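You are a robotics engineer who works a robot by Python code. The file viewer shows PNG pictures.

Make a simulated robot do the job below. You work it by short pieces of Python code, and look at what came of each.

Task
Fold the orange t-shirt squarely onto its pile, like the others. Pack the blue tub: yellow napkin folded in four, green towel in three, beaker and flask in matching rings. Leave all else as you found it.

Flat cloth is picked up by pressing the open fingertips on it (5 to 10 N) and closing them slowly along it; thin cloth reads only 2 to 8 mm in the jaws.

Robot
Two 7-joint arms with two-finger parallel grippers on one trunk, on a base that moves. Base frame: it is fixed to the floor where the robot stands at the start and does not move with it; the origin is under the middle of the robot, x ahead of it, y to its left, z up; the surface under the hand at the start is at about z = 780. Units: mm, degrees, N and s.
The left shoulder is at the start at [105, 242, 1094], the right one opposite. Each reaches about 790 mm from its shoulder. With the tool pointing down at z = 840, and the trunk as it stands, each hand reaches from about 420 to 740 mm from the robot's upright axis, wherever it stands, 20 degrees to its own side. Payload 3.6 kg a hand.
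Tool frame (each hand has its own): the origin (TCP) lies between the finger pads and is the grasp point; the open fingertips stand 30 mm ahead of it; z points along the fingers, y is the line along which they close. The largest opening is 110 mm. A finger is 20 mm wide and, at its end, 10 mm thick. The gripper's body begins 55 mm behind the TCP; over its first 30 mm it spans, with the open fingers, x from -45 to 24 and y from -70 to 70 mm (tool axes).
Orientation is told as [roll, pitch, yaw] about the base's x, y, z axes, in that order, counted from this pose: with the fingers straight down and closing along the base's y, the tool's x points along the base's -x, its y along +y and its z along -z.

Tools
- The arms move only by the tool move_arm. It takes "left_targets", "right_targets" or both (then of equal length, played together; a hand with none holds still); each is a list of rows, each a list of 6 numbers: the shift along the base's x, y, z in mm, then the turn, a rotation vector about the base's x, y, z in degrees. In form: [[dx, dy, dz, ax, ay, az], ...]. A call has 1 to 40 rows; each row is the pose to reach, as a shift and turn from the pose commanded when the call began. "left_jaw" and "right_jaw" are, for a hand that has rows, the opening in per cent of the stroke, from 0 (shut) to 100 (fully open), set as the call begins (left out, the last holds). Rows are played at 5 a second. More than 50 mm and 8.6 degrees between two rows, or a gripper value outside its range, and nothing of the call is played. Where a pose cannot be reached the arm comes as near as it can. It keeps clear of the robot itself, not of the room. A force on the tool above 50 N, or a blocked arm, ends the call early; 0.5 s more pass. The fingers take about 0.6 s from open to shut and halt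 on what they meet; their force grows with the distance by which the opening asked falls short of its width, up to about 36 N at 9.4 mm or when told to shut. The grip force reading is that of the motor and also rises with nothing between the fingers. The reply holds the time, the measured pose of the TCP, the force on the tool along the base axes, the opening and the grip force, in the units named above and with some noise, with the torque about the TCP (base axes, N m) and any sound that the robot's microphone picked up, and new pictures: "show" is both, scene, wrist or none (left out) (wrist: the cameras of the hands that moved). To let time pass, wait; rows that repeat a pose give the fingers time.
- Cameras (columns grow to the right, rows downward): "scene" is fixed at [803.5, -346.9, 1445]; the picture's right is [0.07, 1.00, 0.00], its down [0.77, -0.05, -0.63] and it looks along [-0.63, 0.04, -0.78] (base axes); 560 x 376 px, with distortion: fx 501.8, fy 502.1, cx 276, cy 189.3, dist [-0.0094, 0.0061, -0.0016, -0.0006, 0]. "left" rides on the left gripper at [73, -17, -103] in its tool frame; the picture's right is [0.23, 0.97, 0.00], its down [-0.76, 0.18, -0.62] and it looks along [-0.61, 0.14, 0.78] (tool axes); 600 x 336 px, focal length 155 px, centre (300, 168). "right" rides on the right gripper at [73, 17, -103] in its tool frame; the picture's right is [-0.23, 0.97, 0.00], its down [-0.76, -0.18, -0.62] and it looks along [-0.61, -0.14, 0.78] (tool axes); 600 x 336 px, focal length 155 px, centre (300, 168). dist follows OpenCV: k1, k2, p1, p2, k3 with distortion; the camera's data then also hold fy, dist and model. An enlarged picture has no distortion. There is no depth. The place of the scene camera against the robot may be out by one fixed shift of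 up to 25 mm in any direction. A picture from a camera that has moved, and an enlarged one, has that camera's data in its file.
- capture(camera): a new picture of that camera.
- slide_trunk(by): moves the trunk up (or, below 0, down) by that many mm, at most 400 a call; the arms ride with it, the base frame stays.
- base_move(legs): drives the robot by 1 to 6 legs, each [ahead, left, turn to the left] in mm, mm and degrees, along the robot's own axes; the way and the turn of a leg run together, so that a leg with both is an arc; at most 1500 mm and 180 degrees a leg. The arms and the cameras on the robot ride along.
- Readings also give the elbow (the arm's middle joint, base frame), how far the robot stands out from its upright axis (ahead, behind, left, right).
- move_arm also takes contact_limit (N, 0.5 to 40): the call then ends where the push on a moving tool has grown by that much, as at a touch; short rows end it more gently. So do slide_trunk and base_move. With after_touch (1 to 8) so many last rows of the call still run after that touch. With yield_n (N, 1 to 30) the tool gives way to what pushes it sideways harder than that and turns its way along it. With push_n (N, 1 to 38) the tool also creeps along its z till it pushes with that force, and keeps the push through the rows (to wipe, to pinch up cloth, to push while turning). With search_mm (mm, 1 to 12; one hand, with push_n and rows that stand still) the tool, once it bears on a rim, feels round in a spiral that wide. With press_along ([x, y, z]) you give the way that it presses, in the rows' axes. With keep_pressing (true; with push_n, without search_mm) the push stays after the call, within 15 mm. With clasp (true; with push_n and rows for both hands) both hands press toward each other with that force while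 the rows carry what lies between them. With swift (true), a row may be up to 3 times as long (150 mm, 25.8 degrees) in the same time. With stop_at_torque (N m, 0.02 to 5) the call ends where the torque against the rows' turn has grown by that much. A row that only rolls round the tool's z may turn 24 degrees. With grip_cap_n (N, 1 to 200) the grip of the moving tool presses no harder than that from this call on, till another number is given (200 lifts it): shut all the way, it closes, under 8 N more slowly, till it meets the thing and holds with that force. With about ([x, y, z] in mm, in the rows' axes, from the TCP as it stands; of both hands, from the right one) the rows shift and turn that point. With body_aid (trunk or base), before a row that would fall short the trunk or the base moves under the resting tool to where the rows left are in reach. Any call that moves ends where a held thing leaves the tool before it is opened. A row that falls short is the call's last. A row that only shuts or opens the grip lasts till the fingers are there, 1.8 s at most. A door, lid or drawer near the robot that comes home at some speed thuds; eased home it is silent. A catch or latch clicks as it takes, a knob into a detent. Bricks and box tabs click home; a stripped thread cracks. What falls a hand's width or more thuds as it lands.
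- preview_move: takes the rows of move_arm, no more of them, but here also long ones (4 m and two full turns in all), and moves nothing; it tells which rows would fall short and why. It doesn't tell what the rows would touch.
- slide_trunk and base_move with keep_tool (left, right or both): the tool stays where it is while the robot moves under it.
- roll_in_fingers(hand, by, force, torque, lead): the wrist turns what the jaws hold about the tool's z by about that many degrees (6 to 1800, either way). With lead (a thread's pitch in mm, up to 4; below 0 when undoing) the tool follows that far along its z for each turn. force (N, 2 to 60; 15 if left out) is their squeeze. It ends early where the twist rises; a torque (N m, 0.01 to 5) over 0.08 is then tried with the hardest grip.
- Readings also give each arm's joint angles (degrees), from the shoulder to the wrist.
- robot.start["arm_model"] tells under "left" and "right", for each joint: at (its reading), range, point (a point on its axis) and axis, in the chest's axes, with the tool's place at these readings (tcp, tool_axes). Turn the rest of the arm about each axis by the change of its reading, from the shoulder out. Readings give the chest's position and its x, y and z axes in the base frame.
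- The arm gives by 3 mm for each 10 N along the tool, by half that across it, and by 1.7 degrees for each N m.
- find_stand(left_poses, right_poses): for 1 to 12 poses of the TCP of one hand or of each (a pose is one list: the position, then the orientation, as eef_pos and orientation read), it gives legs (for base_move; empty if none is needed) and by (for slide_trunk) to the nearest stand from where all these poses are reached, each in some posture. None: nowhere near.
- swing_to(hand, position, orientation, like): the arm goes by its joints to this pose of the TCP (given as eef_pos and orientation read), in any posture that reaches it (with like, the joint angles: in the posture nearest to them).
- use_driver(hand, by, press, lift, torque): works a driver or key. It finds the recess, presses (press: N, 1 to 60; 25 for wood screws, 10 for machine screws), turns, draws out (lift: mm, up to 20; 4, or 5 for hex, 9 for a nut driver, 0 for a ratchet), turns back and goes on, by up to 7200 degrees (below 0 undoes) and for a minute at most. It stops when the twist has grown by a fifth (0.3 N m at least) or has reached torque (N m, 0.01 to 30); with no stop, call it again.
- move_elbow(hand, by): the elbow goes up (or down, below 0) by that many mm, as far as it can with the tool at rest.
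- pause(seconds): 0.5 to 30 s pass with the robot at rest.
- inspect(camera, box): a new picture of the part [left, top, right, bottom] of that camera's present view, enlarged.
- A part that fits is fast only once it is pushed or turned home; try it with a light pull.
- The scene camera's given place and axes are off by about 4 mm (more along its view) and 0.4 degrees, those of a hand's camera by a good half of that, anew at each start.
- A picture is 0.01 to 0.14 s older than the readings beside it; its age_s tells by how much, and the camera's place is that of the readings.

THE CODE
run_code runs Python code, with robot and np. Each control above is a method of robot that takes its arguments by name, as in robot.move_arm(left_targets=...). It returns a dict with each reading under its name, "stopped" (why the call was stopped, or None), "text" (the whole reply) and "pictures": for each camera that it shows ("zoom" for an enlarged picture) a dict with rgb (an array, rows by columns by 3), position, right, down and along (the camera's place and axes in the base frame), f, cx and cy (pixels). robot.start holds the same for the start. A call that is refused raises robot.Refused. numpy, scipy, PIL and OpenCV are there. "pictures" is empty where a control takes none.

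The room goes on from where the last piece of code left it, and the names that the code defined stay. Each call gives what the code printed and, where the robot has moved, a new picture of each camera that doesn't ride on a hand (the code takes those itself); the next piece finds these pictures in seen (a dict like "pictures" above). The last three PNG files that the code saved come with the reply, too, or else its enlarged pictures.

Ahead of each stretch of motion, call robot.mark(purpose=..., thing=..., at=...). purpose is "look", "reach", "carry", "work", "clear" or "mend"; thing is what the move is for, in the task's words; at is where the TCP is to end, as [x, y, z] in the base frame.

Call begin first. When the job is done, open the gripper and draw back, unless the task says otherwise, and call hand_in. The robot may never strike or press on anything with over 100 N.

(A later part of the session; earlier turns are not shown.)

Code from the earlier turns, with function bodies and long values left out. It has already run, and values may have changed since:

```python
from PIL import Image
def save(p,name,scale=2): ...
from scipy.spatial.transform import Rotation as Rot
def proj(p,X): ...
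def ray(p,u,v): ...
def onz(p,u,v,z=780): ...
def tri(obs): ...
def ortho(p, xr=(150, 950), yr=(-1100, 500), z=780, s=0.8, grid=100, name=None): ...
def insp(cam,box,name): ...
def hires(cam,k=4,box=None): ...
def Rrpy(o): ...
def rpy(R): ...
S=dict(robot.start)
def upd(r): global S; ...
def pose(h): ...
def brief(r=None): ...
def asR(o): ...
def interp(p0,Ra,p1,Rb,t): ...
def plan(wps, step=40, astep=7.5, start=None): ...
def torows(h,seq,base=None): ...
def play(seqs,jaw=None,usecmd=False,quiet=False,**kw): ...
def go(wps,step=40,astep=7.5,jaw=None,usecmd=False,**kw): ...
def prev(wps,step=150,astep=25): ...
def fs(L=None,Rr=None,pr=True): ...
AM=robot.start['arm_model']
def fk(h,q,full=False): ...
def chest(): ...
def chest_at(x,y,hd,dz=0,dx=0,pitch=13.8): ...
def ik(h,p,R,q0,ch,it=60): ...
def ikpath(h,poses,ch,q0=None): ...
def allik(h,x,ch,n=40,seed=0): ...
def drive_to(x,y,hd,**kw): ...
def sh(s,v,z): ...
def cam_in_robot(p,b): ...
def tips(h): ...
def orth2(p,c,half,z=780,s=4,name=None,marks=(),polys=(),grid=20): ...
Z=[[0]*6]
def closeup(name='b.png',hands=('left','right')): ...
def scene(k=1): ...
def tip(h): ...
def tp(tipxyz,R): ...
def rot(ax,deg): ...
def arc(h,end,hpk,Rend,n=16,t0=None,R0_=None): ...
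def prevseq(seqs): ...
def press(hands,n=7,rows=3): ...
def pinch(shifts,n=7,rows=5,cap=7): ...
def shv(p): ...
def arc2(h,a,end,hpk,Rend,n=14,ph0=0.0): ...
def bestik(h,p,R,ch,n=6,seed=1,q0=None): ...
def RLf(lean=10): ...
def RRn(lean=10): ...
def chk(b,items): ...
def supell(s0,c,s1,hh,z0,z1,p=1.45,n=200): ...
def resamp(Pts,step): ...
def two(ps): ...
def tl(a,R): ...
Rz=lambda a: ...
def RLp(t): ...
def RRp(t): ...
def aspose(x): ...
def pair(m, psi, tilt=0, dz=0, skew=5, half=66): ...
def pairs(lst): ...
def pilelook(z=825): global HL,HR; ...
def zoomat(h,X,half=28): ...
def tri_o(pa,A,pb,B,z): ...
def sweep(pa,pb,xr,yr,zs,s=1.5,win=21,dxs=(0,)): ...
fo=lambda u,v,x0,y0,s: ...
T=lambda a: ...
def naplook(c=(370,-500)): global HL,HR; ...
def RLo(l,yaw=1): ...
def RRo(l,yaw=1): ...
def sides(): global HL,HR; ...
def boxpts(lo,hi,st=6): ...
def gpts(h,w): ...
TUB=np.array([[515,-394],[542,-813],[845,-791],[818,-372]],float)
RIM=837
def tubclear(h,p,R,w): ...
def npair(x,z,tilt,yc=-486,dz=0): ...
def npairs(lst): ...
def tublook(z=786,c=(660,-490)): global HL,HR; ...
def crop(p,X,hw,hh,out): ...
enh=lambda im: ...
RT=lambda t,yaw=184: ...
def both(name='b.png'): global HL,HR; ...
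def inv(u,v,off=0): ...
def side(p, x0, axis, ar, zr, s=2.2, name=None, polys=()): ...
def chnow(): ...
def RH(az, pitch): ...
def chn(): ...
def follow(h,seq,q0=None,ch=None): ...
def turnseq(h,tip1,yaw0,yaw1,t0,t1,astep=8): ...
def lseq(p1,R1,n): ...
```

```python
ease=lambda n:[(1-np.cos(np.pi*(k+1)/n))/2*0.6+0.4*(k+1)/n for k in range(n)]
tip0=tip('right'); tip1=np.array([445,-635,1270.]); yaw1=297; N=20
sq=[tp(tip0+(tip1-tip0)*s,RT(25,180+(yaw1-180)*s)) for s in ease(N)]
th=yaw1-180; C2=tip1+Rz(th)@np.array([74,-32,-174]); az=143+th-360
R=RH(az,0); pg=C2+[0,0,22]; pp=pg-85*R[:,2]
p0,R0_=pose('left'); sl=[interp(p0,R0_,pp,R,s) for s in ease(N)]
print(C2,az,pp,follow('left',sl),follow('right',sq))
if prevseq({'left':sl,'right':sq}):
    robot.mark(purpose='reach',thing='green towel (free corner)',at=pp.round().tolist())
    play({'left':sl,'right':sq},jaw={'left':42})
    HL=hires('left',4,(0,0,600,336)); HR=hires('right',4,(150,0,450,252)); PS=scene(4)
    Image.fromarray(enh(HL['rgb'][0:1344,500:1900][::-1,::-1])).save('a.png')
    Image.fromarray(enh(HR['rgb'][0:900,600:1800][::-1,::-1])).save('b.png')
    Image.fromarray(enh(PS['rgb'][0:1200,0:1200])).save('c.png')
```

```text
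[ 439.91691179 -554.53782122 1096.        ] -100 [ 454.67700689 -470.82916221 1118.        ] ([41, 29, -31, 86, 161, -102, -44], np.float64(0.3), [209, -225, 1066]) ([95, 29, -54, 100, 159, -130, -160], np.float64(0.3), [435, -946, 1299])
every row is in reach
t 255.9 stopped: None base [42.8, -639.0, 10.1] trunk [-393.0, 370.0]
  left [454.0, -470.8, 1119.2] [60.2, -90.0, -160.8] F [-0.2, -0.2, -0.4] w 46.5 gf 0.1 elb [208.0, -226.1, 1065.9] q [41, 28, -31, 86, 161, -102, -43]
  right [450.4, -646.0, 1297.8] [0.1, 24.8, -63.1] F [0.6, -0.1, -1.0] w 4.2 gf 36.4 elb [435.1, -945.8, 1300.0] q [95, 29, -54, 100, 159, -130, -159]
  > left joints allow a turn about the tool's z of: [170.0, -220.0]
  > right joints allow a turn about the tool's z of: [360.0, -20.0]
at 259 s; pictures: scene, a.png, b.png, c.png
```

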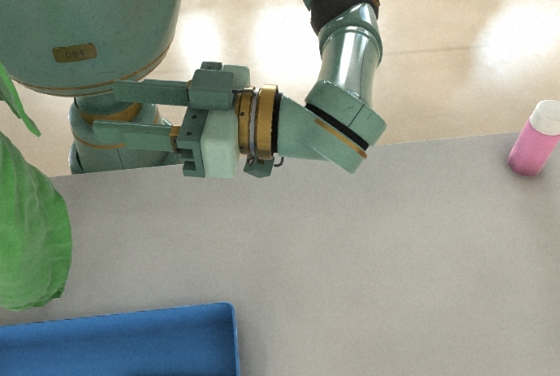

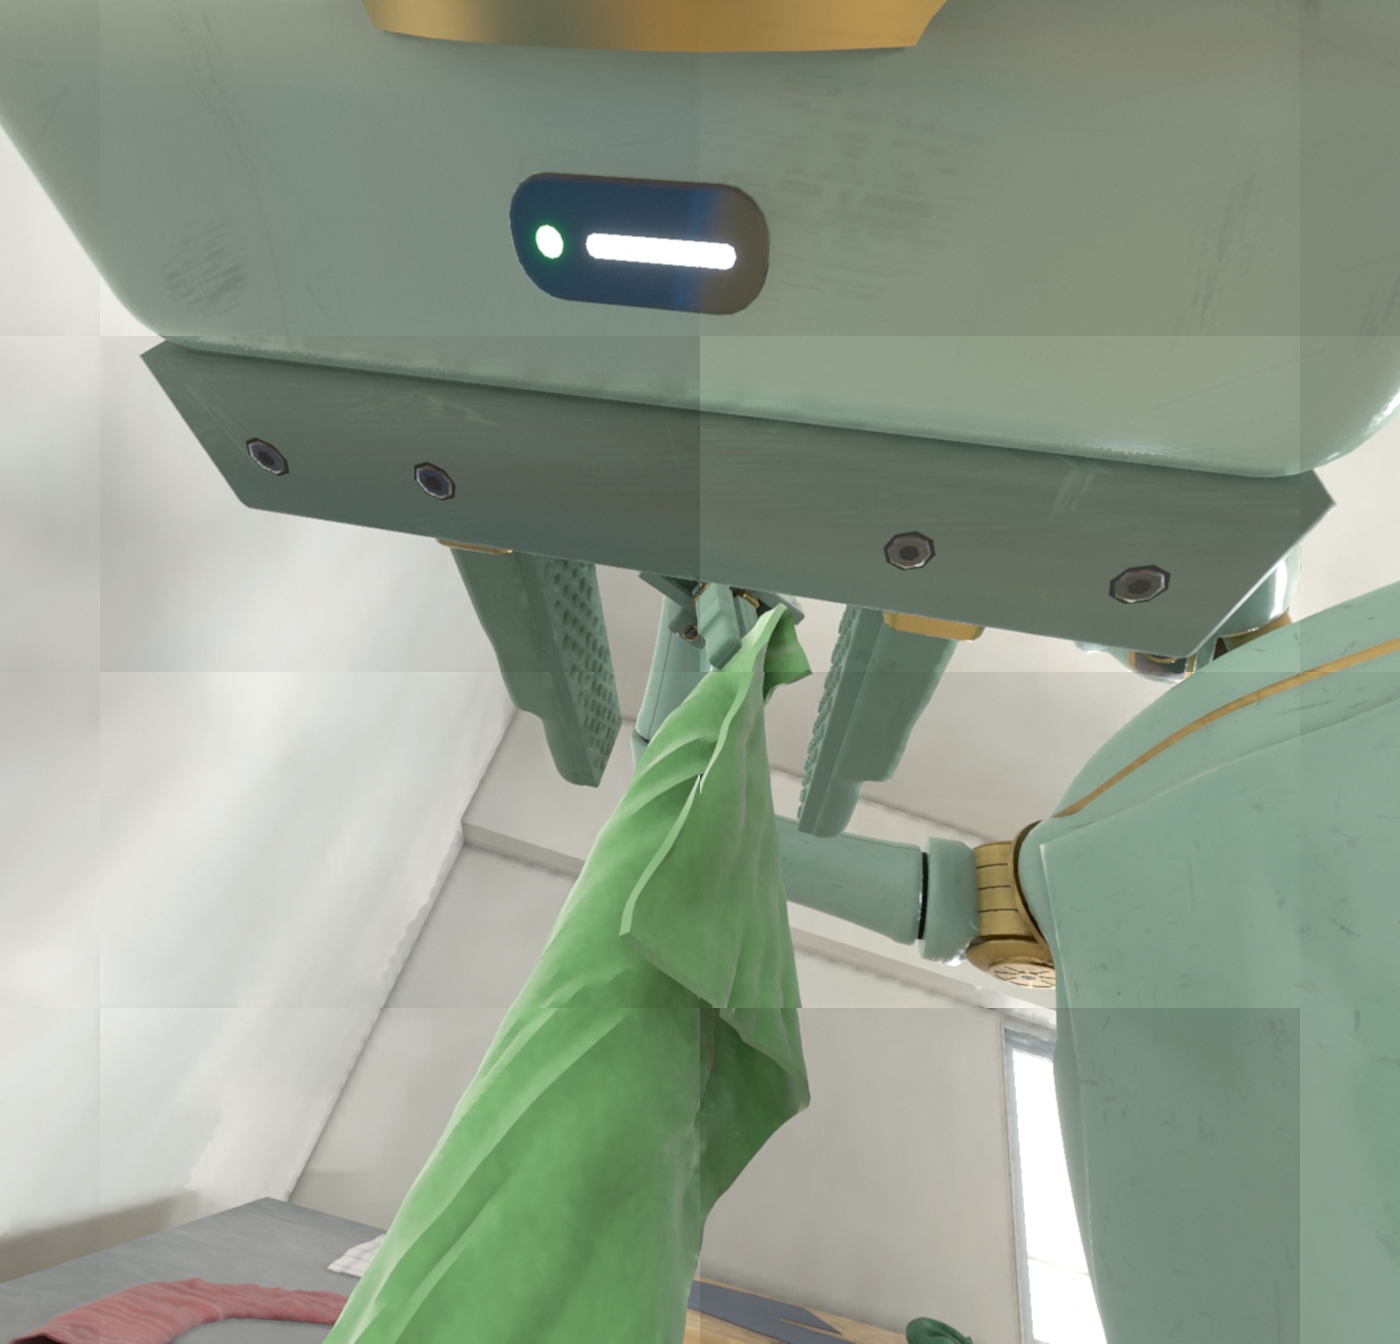

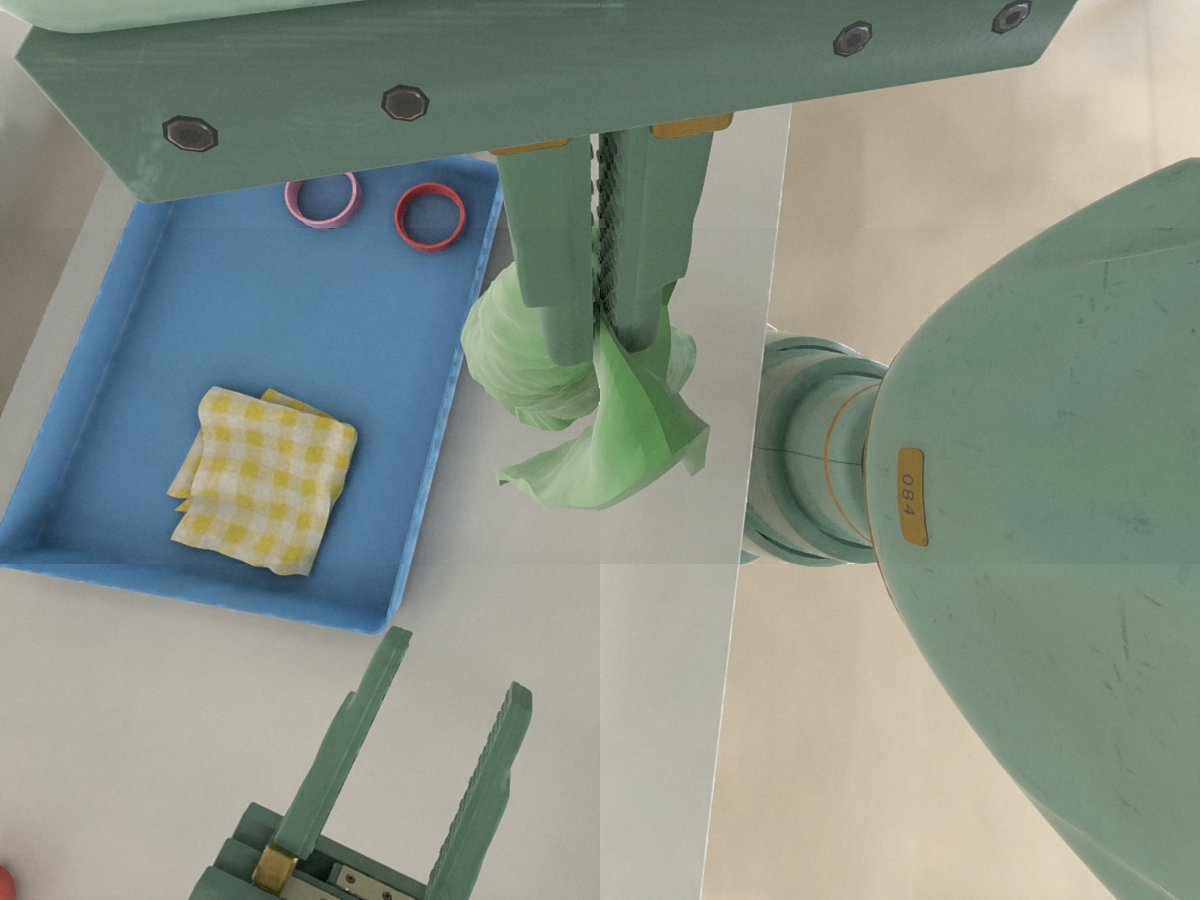

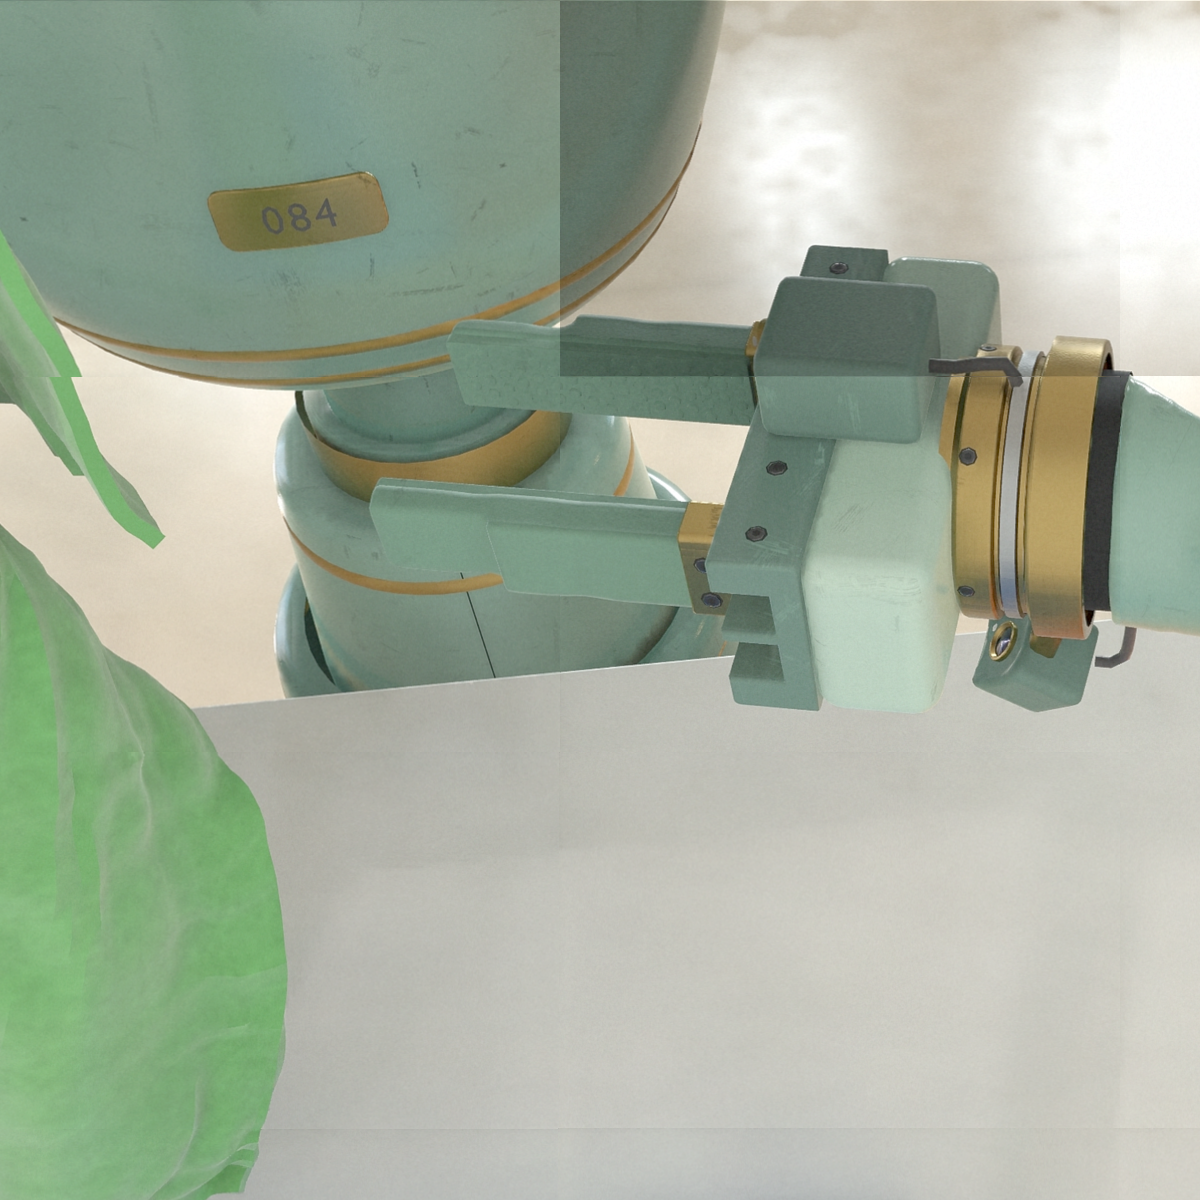

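```python
L=lambda u,v:(HL,1899-u,1343-v); Rr=lambda u,v:(HR,1799-u,899-v)
X,e=tri([L(624,936),(PS,161,543),Rr(499,484)]); print(X,e); C2=X
print(tri([L(624,936),(PS,161,543)]))
print(tri([L(722,1008),(PS,80,472)]))
def curve_tri(pa,ptsa,pb,ptsb):
    B=np.array(ptsb,float); t=np.linspace(0,len(B)-1,300); Bi=np.stack([np.interp(t,range(len(B)),B[:,i]) for i in range(2)],1)
    out=[]
    for u,v in ptsa:
        c=[tri([(pa,u,v),(pb,*b)]) for b in Bi]; k=np.argmin([np.abs(x[1]).sum() for x in c]); out.append((c[k][0].round(1),np.abs(c[k][1]).sum().round(1)))
    return out
for o in curve_tri(HL,[L(*a)[1:] for a in[(629,905),(650,868),(680,825),(702,775),(735,700)]],PS,[(161,543),(130,500),(100,462),(82,410),(62,350),(35,300),(5,245)]): print(o)
```

```text
[ 455.59225887 -566.9268221  1094.52745415] [array([5. , 3.2]), array([-4.6,  5. ]), array([-5.1, -3.7])]
(array([ 453.68920288, -566.42264203, 1094.0722164 ]), [array([-0.7,  0.3]), array([-0. ,  0.8])])
(array([ 416.1382838 , -597.76753203, 1087.2987273 ]), [array([ 3.8, -2.4]), array([ 1. , -5.7])])
(array([ 455.1, -566.6, 1103.1]), np.float64(0.2))
(array([ 451.9, -571.5, 1117.9]), np.float64(0.2))
(array([ 446. , -572.5, 1135.9]), np.float64(0.5))
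(array([ 442.8, -572.9, 1157.5]), np.float64(0.2))
(array([ 443.3, -566.6, 1183.6]), np.float64(73.0))
at 259 s; pictures: none, as the robot has not moved
```

```python
R=RH(-110,5); tipg=np.array([442.3,-579,1118])+12*R[:,2]; pg=tp(tipg,R)[0]
sl=plan({'left':[(pg-40*R[:,2],R),(pg,R)]},step=[25,14],astep=5)
print(pg,follow('left',sl['left']))
if prevseq(sl):
    robot.mark(purpose='reach',thing='green towel (free corner)',at=pg.round().tolist())
    play(sl)
    z=robot.inspect(camera='left',box=[220,80,400,181])['pictures']['zoom']
    Image.fromarray(enh(z['rgb'][::-1,::-1])).resize((1200,672),Image.LANCZOS).save('a.png')
    z=robot.inspect(camera='scene',box=[0,60,150,161])['pictures']['zoom']
    Image.fromarray(enh(z['rgb'])).resize((1120,752),Image.LANCZOS).save('b.png')
```

```text
[ 448.43293576 -562.14989748 1119.56880337] ([47, 18, -40, 84, 155, -103, -40], np.float64(0.0), [253, -275, 1072])
every row is in reach
t 260.9 stopped: None base [42.9, -639.0, 10.1] trunk [-393.0, 370.0]
  left [448.1, -562.4, 1119.7] [3.4, -85.1, -113.0] F [-0.1, 0.0, 0.0] w 46.5 gf 0.0 elb [251.1, -275.1, 1069.9] q [47, 18, -39, 84, 154, -102, -40]
  right [449.8, -646.2, 1298.4] [0.1, 24.9, -63.2] F [-0.1, -0.5, -0.3] w 4.2 gf 36.1 elb [435.1, -945.8, 1300.0] q [95, 29, -54, 100, 159, -130, -159]
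  > left joints allow a turn about the tool's z of: [180.0, -220.0]
at 261 s; pictures: scene, a.png, b.png
```

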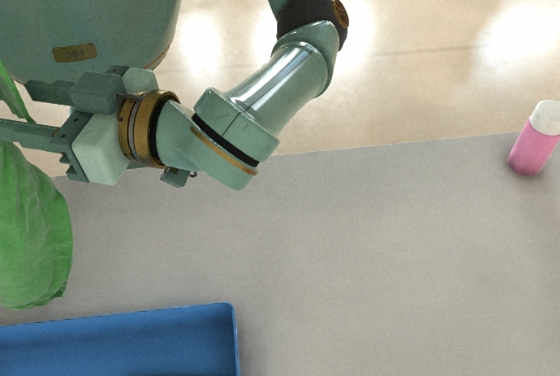

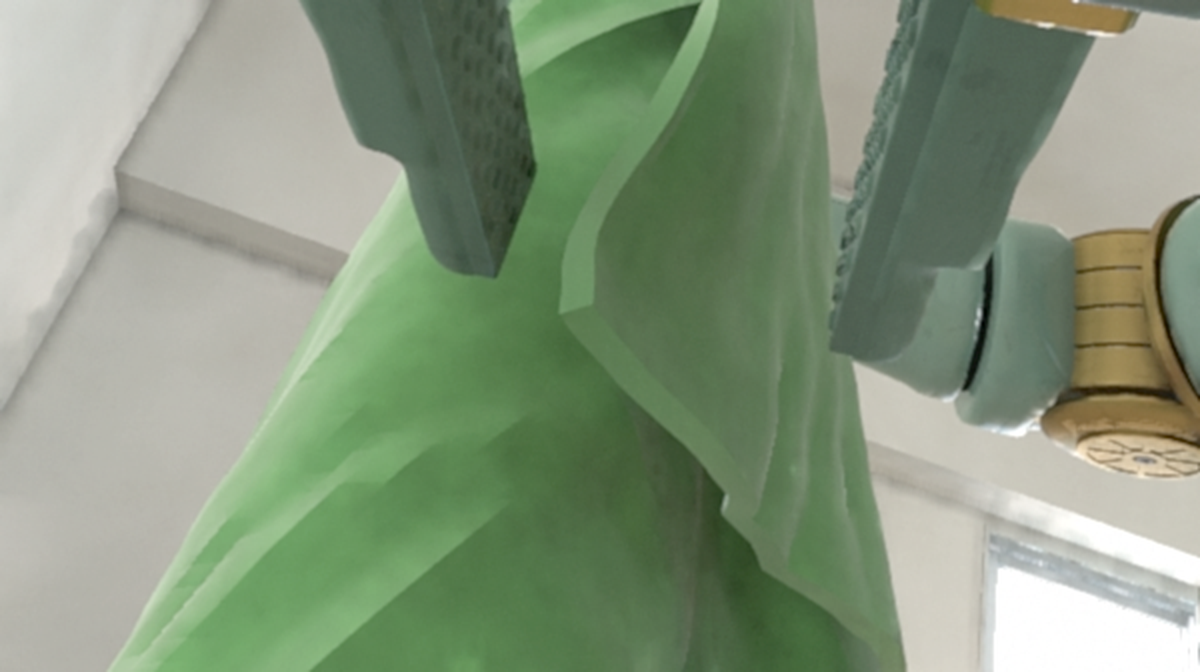

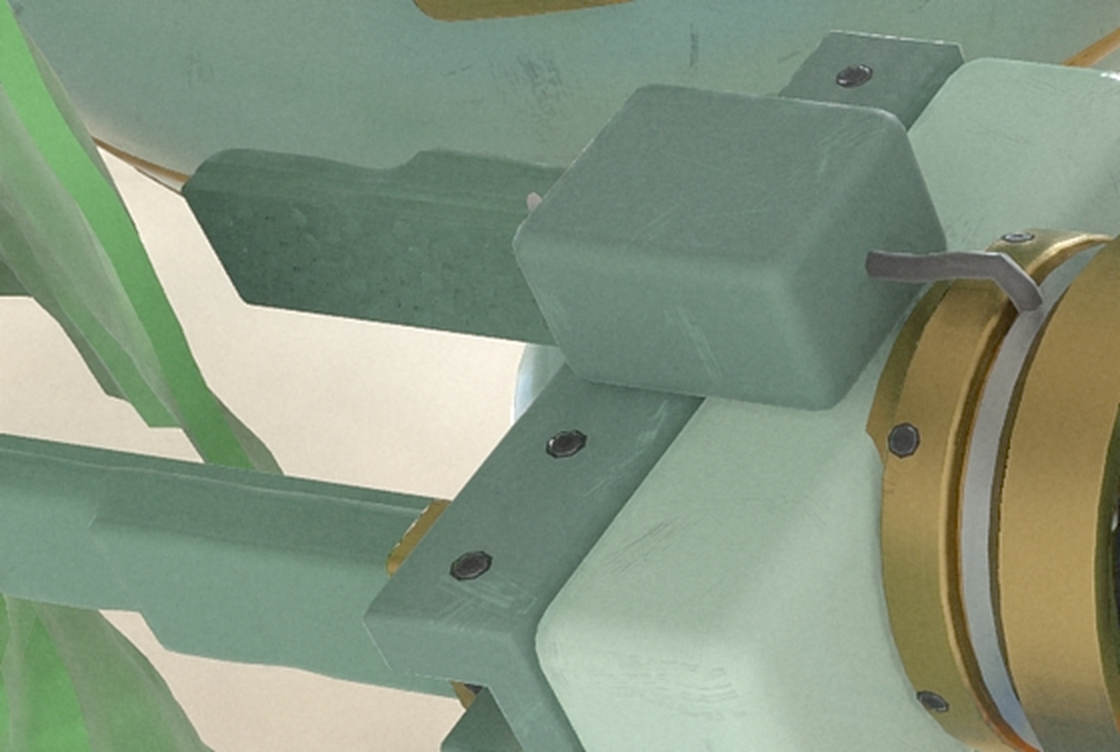

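```python
robot.mark(purpose='reach',thing='green towel (free corner)',at=pose('left')[0].round().tolist())
r=upd(robot.move_arm(left_targets=Z,left_jaw=0,grip_cap_n=25)); brief(r)
z=robot.inspect(camera='left',box=[220,80,400,181])['pictures']['zoom']
Image.fromarray(enh(z['rgb'][::-1,::-1])).resize((1200,672),Image.LANCZOS).save('a.png')
z=robot.inspect(camera='scene',box=[0,60,150,161])['pictures']['zoom']
Image.fromarray(enh(z['rgb'])).resize((1120,752),Image.LANCZOS).save('b.png')
z=robot.inspect(camera='right',box=[220,60,400,161])['pictures']['zoom']
Image.fromarray(enh(z['rgb'][::-1,::-1])).resize((1200,672),Image.LANCZOS).save('c.png')
```

```text
t 263.7 stopped: None base [42.8, -639.0, 10.1] trunk [-393.0, 370.0]
  left [448.3, -562.3, 1119.7] [1.5, -85.2, -111.0] F [0.0, -0.1, -0.2] w 3.2 gf 22.6 elb [251.1, -275.1, 1069.9] q [47, 18, -39, 84, 154, -102, -40]
  right [449.8, -646.1, 1298.3] [0.1, 24.9, -63.2] F [0.0, -0.5, -0.4] w 4.2 gf 36.4 elb [435.1, -945.8, 1300.0] q [95, 29, -54, 100, 159, -130, -159]
  > left joints allow a turn about the tool's z of: [180.0, -220.0]
at 264 s; pictures: scene, a.png, b.png, c.png
```

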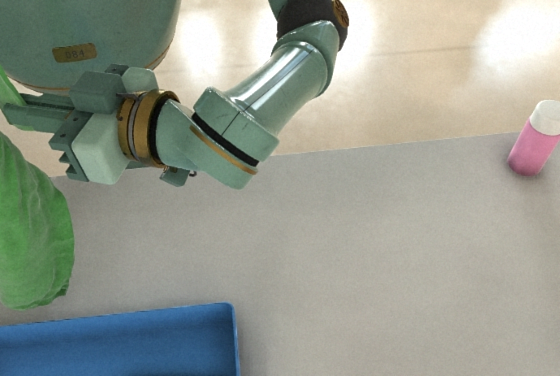

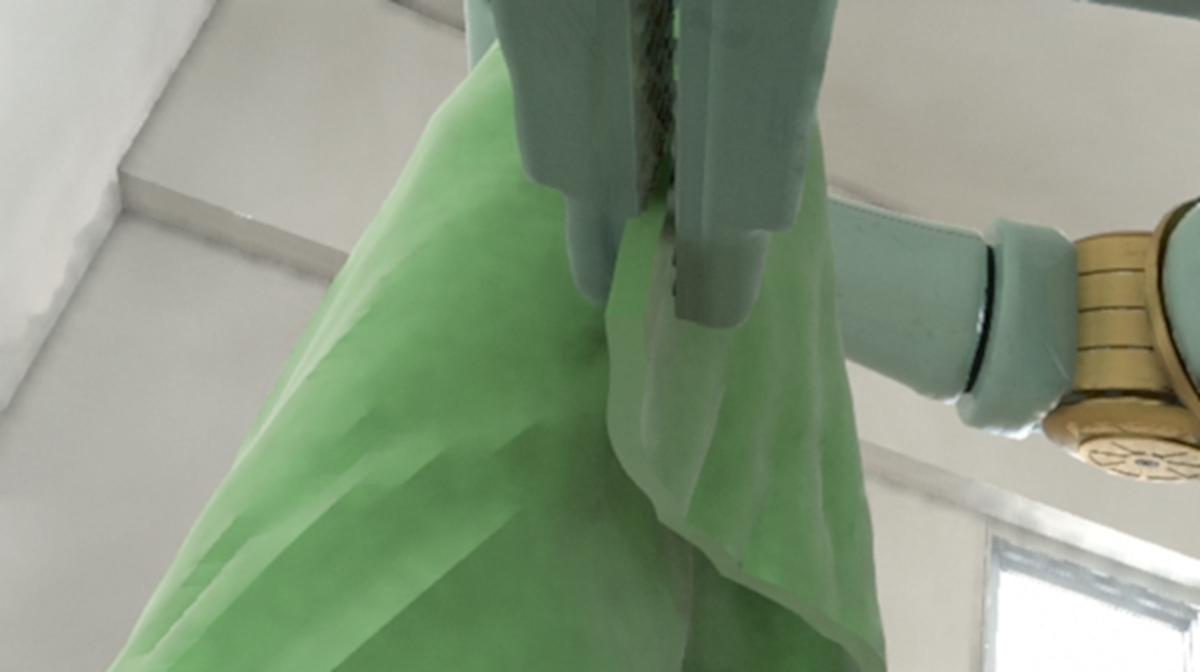

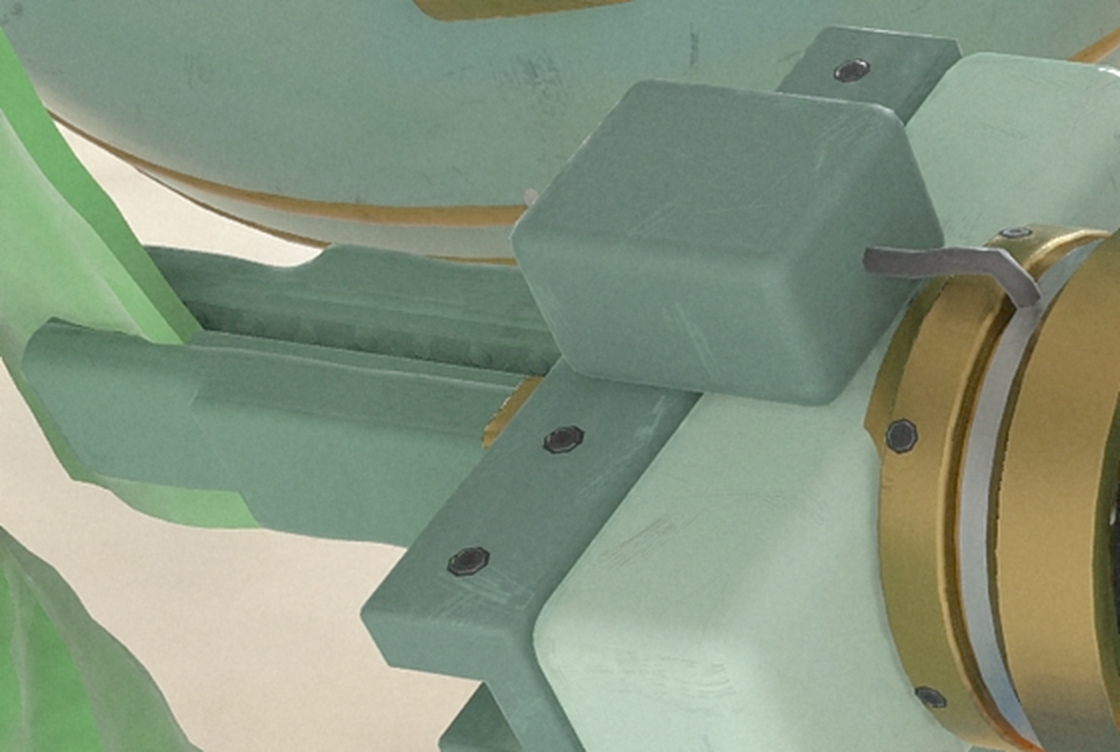

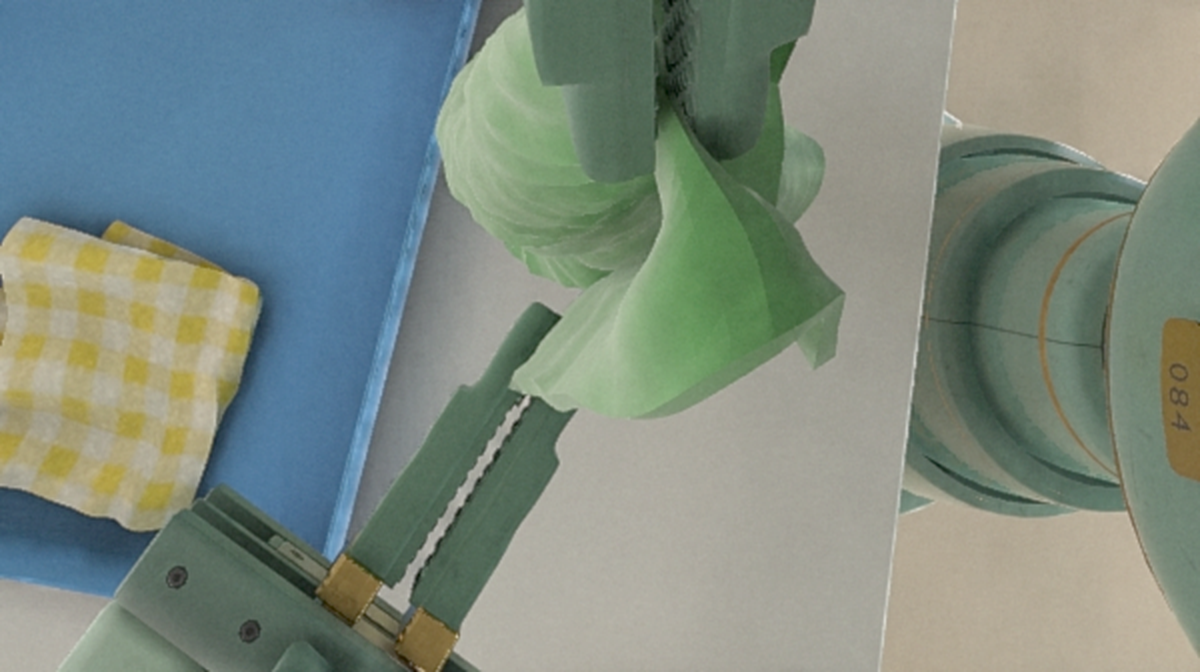

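```python
print(TUB,RIM)
for h in('left','right'):
    P_,Rt,pts,axs=fk(h,np.array(S[h+'_joint angles'],float),True)
    cp,cR=chn(); W=np.array([cR@p+cp for p in pts]+[cR@P_+cp]); print(h,W.round(),np.linalg.norm(np.diff(W,axis=0),axis=1).round()); print(np.array([cR@a for a in axs]).round(2))
```

```text
[[ 515. -394.]
 [ 542. -813.]
 [ 845. -791.]
 [ 818. -372.]] 837
left [[  60. -458. 1279.]
 [  48. -391. 1279.]
 [ 102. -352. 1213.]
 [ 251. -275. 1070.]
 [ 344. -301. 1076.]
 [ 511. -384. 1136.]
 [ 493. -436. 1131.]
 [ 448. -562. 1120.]] [ 68.  94. 220.  97. 196.  55. 135.]
[[ 0.17 -0.98  0.  ]
 [ 0.73  0.13  0.67]
 [-0.58 -0.42  0.7 ]
 [-0.17 -0.78 -0.6 ]
 [-0.85  0.42 -0.3 ]
 [-0.48  0.65  0.59]
 [ 0.33  0.94  0.09]]
right [[ 120. -800. 1279.]
 [ 132. -867. 1279.]
 [ 221. -897. 1280.]
 [ 435. -946. 1300.]
 [ 470. -876. 1357.]
 [ 485. -717. 1471.]
 [ 474. -697. 1421.]
 [ 449. -646. 1299.]] [ 68.  94. 220.  97. 196.  55. 135.]
[[ 0.17 -0.98  0.  ]
 [ 0.02  0.   -1.  ]
 [ 0.95 -0.32  0.01]
 [-0.2  -0.56  0.8 ]
 [ 0.07  0.81  0.58]
 [ 0.5   0.8  -0.32]
 [-0.19  0.38 -0.91]]
at 264 s; pictures: none, as the robot has not moved
```

```python
def caps(h,q,ch):
    P_,Rt,pts,axs=fk(h,np.array(q,float),True); cp,cR=ch
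    W=[cR@p+cp for p in pts]; P=cR@P_+cp; R=cR@Rt; cy=-17 if h=='left' else 17
    return [(W[2],W[3],52),(W[3],W[5],46),(W[5],W[6],50),(W[6],P-95*R[:,2],42),(P+R@[-10,-35,-80],P+R@[-10,35,-80],36),(P+R@[78,cy,-110],P+R@[50,cy,-128],26),(P-55*R[:,2],P+25*R[:,2],16)]
def segd(a,b,c,d):
    t=np.linspace(0,1,12)[:,None]; A=a+(b-a)*t; B=c+(d-c)*t
    return np.linalg.norm(A[:,None]-B[None],axis=2).min()
def gap(ql,qr,ch): return min(segd(a,b,c,d)-r1-r2 for a,b,r1 in caps('left',ql,ch) for c,d,r2 in caps('right',qr,ch))
TA=3.9
def PR(h,lean,tilt):
    # pair orientation: closing line along tub's long axis; lean>0: top leans to +y ; tilt>0: fingers point forward
    return Rz(TA)@rot([1,0,0],-lean)@rot([0,1,0],-tilt)@Rrpy([0,0,180 if h=='right' else 0])
def pairtips(y,z,xc=677,d=208):
    c=np.array([xc-(y+630)*np.tan(np.radians(TA)),y,z]); e=Rz(TA)@[1,0,0]
    return {'left':c-e*d/2,'right':c+e*d/2}
def chz(x,y,hd,dz):
    return chest_at(x,y,hd,dz,np.interp(dz,[-100,0,180,300],[25,0,-58,-80]),np.interp(dz,[-100,0,180,300],[18,13.8,4.5,0]))
QL=[30,30,-30,90,100,-80,0]; QR=[60,30,-40,70,120,-100,-60]
def evalpair(b,items,tr,tl=5):
    print('base',b,'far tilt',tr)
    for (y,z,lean,dz) in items:
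        ch=chz(*b,dz); T=pairtips(y,z); o={}
        for h,t,q0 in(('left',tl,QL),('right',tr,QR)):
            o[h]=bestik(h,*tp(T[h],PR(h,lean,t)),ch,q0=q0)
        print('  ',(y,z,lean,dz),'err %.0f/%.0f %.0f/%.0f'%(o['left'][1],o['left'][2],o['right'][1],o['right'][2]),'gap %.0f'%gap(o['left'][0],o['right'][0],ch),o['left'][0].round().astype(int).tolist(),o['right'][0].round().astype(int).tolist())
itA=[(-720,1230,0,300),(-560,1070,0,180),(-700,940,0,0),(-560,810,30,0)]
itB=[(-540,1230,0,300),(-700,1070,0,180),(-560,940,0,0),(-700,810,-30,0)]
for b,tr in[((55,-650,12),25),((55,-650,22),15),((55,-630,22),10)]:
    evalpair(b,itA+itB,tr)
```

```text
base (55, -650, 12) far tilt 25
   (-720, 1230, 0, 300) err 44/10 0/0 gap -22 [97, -21, -84, 39, 117, -103, 89] [83, 11, -57, 38, 78, -98, -121]
   (-560, 1070, 0, 180) err 0/0 14/2 gap -38 [79, 0, -63, 71, 111, -135, 104] [91, -16, -51, 7, 59, -82, -124]
   (-700, 940, 0, 0) err 0/0 0/0 gap -12 [99, -21, -69, 58, 118, -133, 116] [88, 22, -53, 74, 88, -121, -94]
   (-560, 810, 30, 0) err 0/0 39/5 gap 8 [62, 16, -51, 95, 97, -105, 86] [88, -13, -73, 32, 58, -110, -100]
   (-540, 1230, 0, 300) err 0/0 68/9 gap -31 [81, 1, -64, 65, 116, -134, 99] [78, 3, -59, 55, 68, -102, -99]
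   (-700, 1070, 0, 180) err 8/2 0/0 gap -15 [94, -21, -85, 44, 116, -108, 92] [81, 14, -57, 50, 76, -99, -113]
   (-560, 940, 0, 0) err 0/0 0/0 gap 1 [97, 5, -69, 86, 129, -138, 122] [96, 0, -61, 51, 81, -111, -94]
   (-700, 810, -30, 0) err 68/10 0/0 gap 68 [78, -21, -75, 67, 112, -162, 136] [62, 28, -36, 77, 79, -82, -118]
base (55, -650, 22) far tilt 15
   (-720, 1230, 0, 300) err 69/18 0/0 gap 51 [116, -21, -122, 56, 162, -67, 59] [82, 24, -52, 43, 89, -115, -113]
   (-560, 1070, 0, 180) err 0/0 3/1 gap -24 [81, -16, -62, 54, 102, -129, 90] [93, -4, -58, 9, 79, -95, -121]
   (-700, 940, 0, 0) err 95/18 0/0 gap 43 [103, -21, -69, 56, 107, -117, 109] [87, 35, -48, 77, 105, -134, -85]
   (-560, 810, 30, 0) err 0/0 11/2 gap -6 [66, 1, -54, 82, 96, -105, 78] [83, -16, -11, 21, 114, 116, -8]
   (-540, 1230, 0, 300) err 0/0 49/22 gap 4 [84, -16, -62, 46, 107, -129, 84] [115, -21, 145, 59, -104, -47, 170]
   (-700, 1070, 0, 180) err 126/20 0/0 gap 74 [103, -21, -108, 42, 130, -90, 90] [79, 26, -52, 54, 89, -115, -107]
   (-560, 940, 0, 0) err 0/0 0/0 gap 24 [96, -11, -67, 71, 122, -138, 111] [95, 15, -56, 58, 97, -127, -85]
   (-700, 810, -30, 0) err 123/16 0/0 gap 138 [73, -21, -76, 79, 106, -162, 133] [57, 41, -28, 78, 94, -92, -117]
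base (55, -630, 22) far tilt 10
   (-720, 1230, 0, 300) err 78/20 0/0 gap 50 [116, -21, -121, 57, 162, -64, 58] [86, 21, -53, 31, 91, -116, -120]
   (-560, 1070, 0, 180) err 0/0 10/2 gap -28 [81, -20, -61, 51, 100, -129, 89] [94, -4, -41, 4, 66, -98, -125]
   (-700, 940, 0, 0) err 119/22 0/0 gap 60 [104, -21, -69, 55, 105, -115, 110] [88, 36, -48, 72, 112, -139, -86]
   (-560, 810, 30, 0) err 0/0 14/3 gap 6 [66, -2, -55, 81, 94, -105, 79] [93, -16, -9, 4, 122, 109, -2]
   (-540, 1230, 0, 300) err 0/0 68/16 gap -28 [84, -19, -61, 43, 105, -128, 84] [89, -4, -30, 24, 55, -106, -119]
   (-700, 1070, 0, 180) err 146/24 0/0 gap 86 [89, -21, -73, 41, 99, -109, 99] [81, 26, -51, 47, 92, -118, -110]
   (-560, 940, 0, 0) err 0/0 0/0 gap 25 [96, -15, -66, 69, 121, -138, 112] [95, 15, -54, 54, 103, -131, -86]
   (-700, 810, -30, 0) err 137/17 0/0 gap 130 [72, -21, -76, 81, 106, -162, 133] [60, 41, -27, 72, 101, -99, -120]
at 264 s; pictures: none, as the robot has not moved
```

```python
def skew(a): return np.array([[0,-a[2],a[1]],[a[2],0,-a[0]],[-a[1],a[0],0]])
def bfk(h,Q):
    m=AM[h]; N=len(Q); R=np.tile(np.eye(3),(N,1,1)); t=np.zeros((N,3)); pts=[];axs=[]
    for i in range(7):
        a=np.array(m['axis'][i],float);a/=np.linalg.norm(a); p=np.array(m['point'][i],float); K=skew(a)
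        pts.append(R@p+t); axs.append(R@a); th=np.radians(Q[:,i]-m['at'][i])[:,None,None]
        Ri=np.eye(3)+np.sin(th)*K+(1-np.cos(th))*(K@K)
        t=np.einsum('nij,nj->ni',R,p-Ri@p)+t; R=R@Ri
    return R@np.array(m['tcp'],float)+t,R@np.array(m['tool_axes'],float).T,np.stack(pts,1),np.stack(axs,1)
def bik(h,P,Rm,Q0,it=50,mg=5):
    Q=np.array(Q0,float); rg=np.array(AM[h]['range']); lo,hi=rg[:,0]+mg,rg[:,1]-mg; lo=lo.copy(); lo[3]=15; Q=np.clip(Q,lo,hi)
    for k in range(it+1):
        P_,Rt,pts,axs=bfk(h,Q)
        e=np.c_[P-P_,200*Rot.from_matrix(Rm@Rt.transpose(0,2,1)).as_rotvec()]; n=np.linalg.norm(e,axis=1)
        if k==it: break
        J=np.concatenate([np.cross(axs,P_[:,None]-pts),200*axs],2).transpose(0,2,1)
        e=e*np.minimum(1,80/np.maximum(n,1e-9))[:,None]
        for rep in range(2):
            dq=np.einsum('nji,nj->ni',J,np.linalg.solve(J@J.transpose(0,2,1)+200*np.eye(6),e[...,None])[...,0])
            if rep==0: J=J*~(((Q<=lo+.01)&(dq<0))|((Q>=hi-.01)&(dq>0)))[:,None,:]
        Q=np.clip(Q+np.degrees(dq),lo,hi)
    return Q,n,P_,Rt,pts
def bcaps(h,P,R,W):
    cy=-17 if h=='left' else 17; o=lambda v:P+R@np.array(v,float)
    cs=[(W[:,3],W[:,5],46,6),(W[:,5],W[:,6],50,2),(W[:,6],o([0,0,-95]),42,2),(o([-10,-35,-80]),o([-10,35,-80]),36,2)]
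    X=[];r=[]
    for a,b,rr,n in cs:
        for t in np.linspace(0,1,n): X.append(a+(b-a)*t); r.append(rr)
    return np.stack(X,1),np.array(r,float)
def PRn(far,h,lean,tilt,dy=0):
    yaw=0 if h!=far else 180
    return Rz(TA)@rot([1,0,0],-lean)@rot([0,1,0],-tilt)@Rrpy([0,0,yaw+dy])
def ptips(far,y,z,xc=677,d=208):
    c=np.array([xc-(y+630)*np.tan(np.radians(TA)),y,z]); e=Rz(TA)@[1,0,0]
    return {h:c+e*d/2*(1 if h==far else -1) for h in('left','right')}
edge=lambda y:np.interp(y,[-760,-600,-520,-160,100],[231,220,214,190,172])
SEEDS=np.array([[40,20,-20,70,110,-110,0],[70,10,-55,70,110,-110,0],[105,20,-90,70,130,-100,0]],float)
def evalmany(cases):
    # case: (far,(bx,by,hd),dz,y,z,lean,tfar,tnear)
    res={}
    for h in('left','right'):
        P=[];Rm=[];Q0=[]
        for far,b,dz,y,z,lean,tf,tn in cases:
            cp,cR=chz(*b,dz); p,R=tp(ptips(far,y,z)[h],PRn(far,h,lean,tf if h==far else tn))
            P.append(cR.T@(p-cp)); Rm.append(cR.T@R)
            s=SEEDS.copy(); s[:,6]=(-1 if h=='right' else 1)*(-90 if h!=far else 80)*(1 if h=='right' else -1) if False else {('left',False):80,('left',True):-80,('right',False):80,('right',True):-80}[(h,h==far)]
            Q0.append(s)
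        k=len(SEEDS); Q,n,P_,Rt,W=bik(h,np.repeat(P,k,0),np.repeat(Rm,k,0),np.vstack(Q0))
        X,r=bcaps(h,P_,Rt,W); res[h]=(Q.reshape(-1,k,7),n.reshape(-1,k),X.reshape(len(cases),k,-1,3),r)
    (Ql,nl,Xl,r),(Qr,nr,Xr,_)=res['left'],res['right']
    D=(np.linalg.norm(Xl[:,:,None,:,None]-Xr[:,None,:,None,:],axis=-1)-r[:,None]-r[None]).min((3,4))
    sc=np.minimum(D,60)-4*np.maximum(nl-1,0)[:,:,None]-4*np.maximum(nr-1,0)[:,None,:]
    i=sc.reshape(len(cases),-1).argmax(1); a,b=i//len(SEEDS),i%len(SEEDS); ar=np.arange(len(cases))
    return sc[ar,a,b],D[ar,a,b],nl[ar,a],nr[ar,b],Ql[ar,a],Qr[ar,b]
import itertools,time
t0=time.time()
bases=[('right',(edge(y)-162,y,hd)) for y in(-740,-700,-660) for hd in(-10,0,8,16)]+[('left',(edge(y)-162,y,hd)) for y in(-600,-550,-500,-450) for hd in(-20,-12,-4,6)]
keys=[(-720,1220,0),(-545,1220,0),(-545,1070,0),(-720,1070,0),(-720,930,0),(-545,930,0),(-555,812,25),(-705,812,-25)]
dzs=(0,120,240); tl=[(20,10),(30,10),(30,25),(40,25)]
cases=[(far,b,dz,*k,*t) for (far,b) in bases for t in tl for k in keys for dz in dzs]
out=evalmany(cases); sc=out[0].reshape(len(bases),len(tl),len(keys),len(dzs)); print(time.time()-t0)
for i,(far,b) in enumerate(bases):
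    j=np.argmax(np.minimum(sc[i].max(2),30).sum(1))
    print(far,np.round(b).tolist(),tl[j],sc[i,j].max(1).round().astype(int).tolist(),[dzs[k] for k in sc[i,j].argmax(1)])
```

```text
6.111809730529785
right [68.0, -740.0, -10.0] (40, 25) [-190, -573, -653, -72, -14, -684, -1013, -10] [120, 0, 0, 0, 0, 120, 120, 0]
right [68.0, -740.0, 0.0] (40, 25) [-37, -401, -246, -4, 13, -196, -723, 15] [240, 120, 0, 120, 0, 0, 120, 0]
right [68.0, -740.0, 8.0] (40, 25) [-7, -187, -79, 10, 20, -24, -255, 25] [240, 120, 0, 120, 0, 0, 0, 0]
right [68.0, -740.0, 16.0] (40, 25) [7, -73, 4, 18, 25, 23, -64, 28] [240, 120, 0, 240, 0, 0, 0, 0]
right [65.0, -700.0, -10.0] (30, 25) [-212, -519, -500, -96, -20, -543, -788, -18] [120, 0, 120, 0, 0, 0, 0, 0]
right [65.0, -700.0, 0.0] (40, 25) [-25, -300, -149, -4, 12, -201, -558, 11] [240, 120, 0, 120, 0, 120, 0, 0]
right [65.0, -700.0, 8.0] (40, 25) [-7, -110, -10, 8, 19, 17, -171, 22] [240, 120, 0, 120, 0, 0, 0, 0]
right [65.0, -700.0, 16.0] (40, 25) [5, -12, 16, 17, 23, 26, 9, -321] [240, 240, 120, 240, 120, 0, 0, 0]
right [62.0, -660.0, -10.0] (40, 25) [-89, -398, -293, -32, -5, -323, -486, -13] [120, 240, 120, 0, 0, 0, 0, 0]
right [62.0, -660.0, 0.0] (40, 25) [-23, -166, -57, -5, 9, -1, -240, 6] [240, 120, 0, 120, 0, 0, 0, 0]
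right [62.0, -660.0, 8.0] (40, 25) [-9, -46, 3, 5, 17, 20, -26, -179] [240, 240, 120, 120, 0, 0, 0, 0]
right [62.0, -660.0, 16.0] (30, 25) [-105, -13, 31, -24, 8, 52, 31, -426] [240, 240, 120, 120, 0, 0, 0, 0]
left [58.0, -600.0, -20.0] (30, 25) [5, -55, 9, 44, 60, 21, -403, 39] [240, 240, 120, 120, 0, 0, 240, 0]
left [58.0, -600.0, -12.0] (40, 25) [-35, 11, 21, 15, 26, 28, -165, 1] [240, 240, 240, 120, 0, 120, 120, 0]
left [58.0, -600.0, -4.0] (40, 25) [-147, 0, 15, -23, 17, 23, 27, -197] [240, 240, 120, 0, 0, 0, 0, 0]
left [58.0, -600.0, 6.0] (40, 25) [-467, -24, -1, -386, -159, 16, 19, -492] [0, 240, 120, 120, 0, 0, 0, 0]
left [54.0, -550.0, -20.0] (40, 25) [-29, 19, 29, 18, 30, 34, -219, 4] [120, 240, 240, 120, 0, 120, 0, 0]
left [54.0, -550.0, -12.0] (40, 25) [-122, 12, 21, -9, 20, 29, 35, -116] [120, 240, 120, 0, 0, 0, 0, 0]
left [54.0, -550.0, -4.0] (40, 25) [-274, -3, 15, -156, -88, 24, 30, -465] [120, 240, 120, 0, 0, 0, 0, 120]
left [54.0, -550.0, 6.0] (40, 25) [-739, -70, -6, -367, -372, 15, 21, -546] [240, 240, 120, 120, 0, 0, 0, 0]
left [51.0, -500.0, -20.0] (40, 25) [-126, 19, 28, -4, 23, 34, 38, -108] [120, 240, 240, 0, 0, 120, 0, 0]
left [51.0, -500.0, -12.0] (40, 25) [-283, 8, 21, -113, -58, 29, 37, -247] [240, 240, 120, 0, 0, 0, 0, 0]
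left [51.0, -500.0, -4.0] (40, 25) [-499, -17, 11, -498, -219, 23, 31, -655] [240, 240, 120, 120, 0, 0, 0, 120]
left [51.0, -500.0, 6.0] (40, 25) [-802, -152, -42, -532, -705, 9, 19, -800] [0, 120, 0, 120, 0, 0, 0, 0]
left [47.0, -450.0, -20.0] (40, 25) [-229, 17, 25, -106, -96, 34, 38, -230] [120, 240, 120, 0, 0, 0, 0, 0]
left [47.0, -450.0, -12.0] (30, 25) [-385, -60, 27, -400, -225, 53, 60, -533] [120, 240, 120, 120, 0, 0, 0, 0]
left [47.0, -450.0, -4.0] (40, 25) [-668, -90, -3, -666, -679, 20, 30, -810] [240, 120, 0, 120, 120, 0, 0, 0]
left [47.0, -450.0, 6.0] (30, 25) [-920, -390, -196, -886, -878, -138, -16, -903] [0, 0, 0, 0, 0, 0, 0, 0]
at 264 s; pictures: none, as the robot has not moved
```

```python
def evalmany2(cases):
    # case: ((bx,by,hd),dz,y,z,(leanL,leanR),tfar,tnear) right hand far
    res={}
    for h in('left','right'):
        P=[];Rm=[];Q0=[]
        for b,dz,y,z,ln,tf,tn in cases:
            cp,cR=chz(*b,dz); p,R=tp(ptips('right',y,z)[h],PRn('right',h,ln[h=='right'],tf if h=='right' else tn))
            P.append(cR.T@(p-cp)); Rm.append(cR.T@R)
            s=SEEDS.copy(); s[:,6]=80 if h=='left' else -80; Q0.append(s)
        k=len(SEEDS); Q,n,P_,Rt,W=bik(h,np.repeat(P,k,0),np.repeat(Rm,k,0),np.vstack(Q0))
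        X,r=bcaps(h,P_,Rt,W); res[h]=(Q.reshape(-1,k,7),n.reshape(-1,k),X.reshape(len(cases),k,-1,3),r)
    (Ql,nl,Xl,r),(Qr,nr,Xr,_)=res['left'],res['right']
    D=(np.linalg.norm(Xl[:,:,None,:,None]-Xr[:,None,:,None,:],axis=-1)-r[:,None]-r[None]).min((3,4))
    sc=np.minimum(D,90)-4*np.maximum(nl-1,0)[:,:,None]-4*np.maximum(nr-1,0)[:,None,:]
    i=sc.reshape(len(cases),-1).argmax(1); a,b=i//len(SEEDS),i%len(SEEDS); ar=np.arange(len(cases))
    return sc[ar,a,b],D[ar,a,b],nl[ar,a],nr[ar,b],Ql[ar,a],Qr[ar,b]
bases=[(43,-639,10)]+[(edge(y)-162,y,hd) for y in(-720,-680,-640,-600) for hd in(6,12,18,24)]
keys=[(-720,1220,(30,-20)),(-535,1070,(30,-15)),(-730,930,(25,-20)),(-555,812,(35,0)),(-555,812,(35,15))]
dzs=(0,90,180,270); tl=[(15,10),(25,10),(30,20)]
cases=[(b,dz,*k,*t) for b in bases for t in tl for k in keys for dz in dzs]
out=evalmany2(cases); sc=out[0].reshape(len(bases),len(tl),len(keys),len(dzs))
for i,b in enumerate(bases):
    print(np.round(b).tolist(),*[(tl[j],sc[i,j].max(1).round().astype(int).tolist()) for j in range(len(tl))])
```

```text
[43, -639, 10] ((15, 10), [-13, 7, 85, 36, -67]) ((25, 10), [60, 68, 73, 65, 2]) ((30, 20), [66, 71, 72, 66, 37])
[66.0, -720.0, 6.0] ((15, 10), [-30, -102, 90, -276, -379]) ((25, 10), [61, -54, 78, -58, -189]) ((30, 20), [70, 12, 77, -23, -155])
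[66.0, -720.0, 12.0] ((15, 10), [49, -14, 90, -6, -204]) ((25, 10), [77, 59, 78, 53, -76]) ((30, 20), [77, 73, 77, 66, -42])
[66.0, -720.0, 18.0] ((15, 10), [90, 65, 90, 81, -41]) ((25, 10), [82, 78, 78, 71, 21]) ((30, 20), [83, 77, 77, 69, 45])
[66.0, -720.0, 24.0] ((15, 10), [90, 90, 90, 90, 39]) ((25, 10), [82, 78, 78, 71, 53]) ((30, 20), [83, 77, 78, 69, 56])
[64.0, -680.0, 6.0] ((15, 10), [-17, -42, 90, -36, -324]) ((25, 10), [64, 35, 78, 27, -99]) ((30, 20), [69, 66, 77, 60, -65])
[64.0, -680.0, 12.0] ((15, 10), [63, 36, 90, 58, -58]) ((25, 10), [75, 75, 78, 69, -83]) ((30, 20), [75, 77, 77, 69, 41])
[64.0, -680.0, 18.0] ((15, 10), [89, 90, 90, 90, 23]) ((25, 10), [81, 78, 78, 71, 50]) ((30, 20), [80, 77, 77, 69, 52])
[64.0, -680.0, 24.0] ((15, 10), [90, 90, 90, 90, 74]) ((25, 10), [82, 78, 78, 71, 57]) ((30, 20), [83, 77, 77, 69, 59])
[61.0, -640.0, 6.0] ((15, 10), [-10, -2, 87, 27, -178]) ((25, 10), [61, 67, 74, 64, -22]) ((30, 20), [66, 71, 73, 66, 18])
[61.0, -640.0, 12.0] ((15, 10), [62, 75, 90, 89, 3]) ((25, 10), [73, 77, 77, 71, 46]) ((30, 20), [72, 77, 76, 69, 49])
[61.0, -640.0, 18.0] ((15, 10), [84, 90, 90, 90, 65]) ((25, 10), [78, 78, 78, 71, 54]) ((30, 20), [77, 77, 77, 69, 56])
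[61.0, -640.0, 24.0] ((15, 10), [-3, 90, -160, 90, 82]) ((25, 10), [-3, 78, -170, 71, 59]) ((30, 20), [72, 77, -32, 69, 61])
[58.0, -600.0, 6.0] ((15, 10), [-12, 37, 80, 72, -27]) ((25, 10), [55, 70, 70, 67, 38]) ((30, 20), [61, 72, 69, 68, 44])
[58.0, -600.0, 12.0] ((15, 10), [55, 86, 87, 90, 54]) ((25, 10), [69, 78, 73, 71, 49]) ((30, 20), [69, 77, 72, 69, 51])
[58.0, -600.0, 18.0] ((15, 10), [3, 90, -83, 90, 73]) ((25, 10), [3, 78, -93, 71, 55]) ((30, 20), [70, 77, 10, 69, 57])
[58.0, -600.0, 24.0] ((15, 10), [-99, 90, -404, 90, 85]) ((25, 10), [-99, 78, -407, 71, 60]) ((30, 20), [-65, 77, -124, 69, 61])
at 264 s; pictures: none, as the robot has not moved
```

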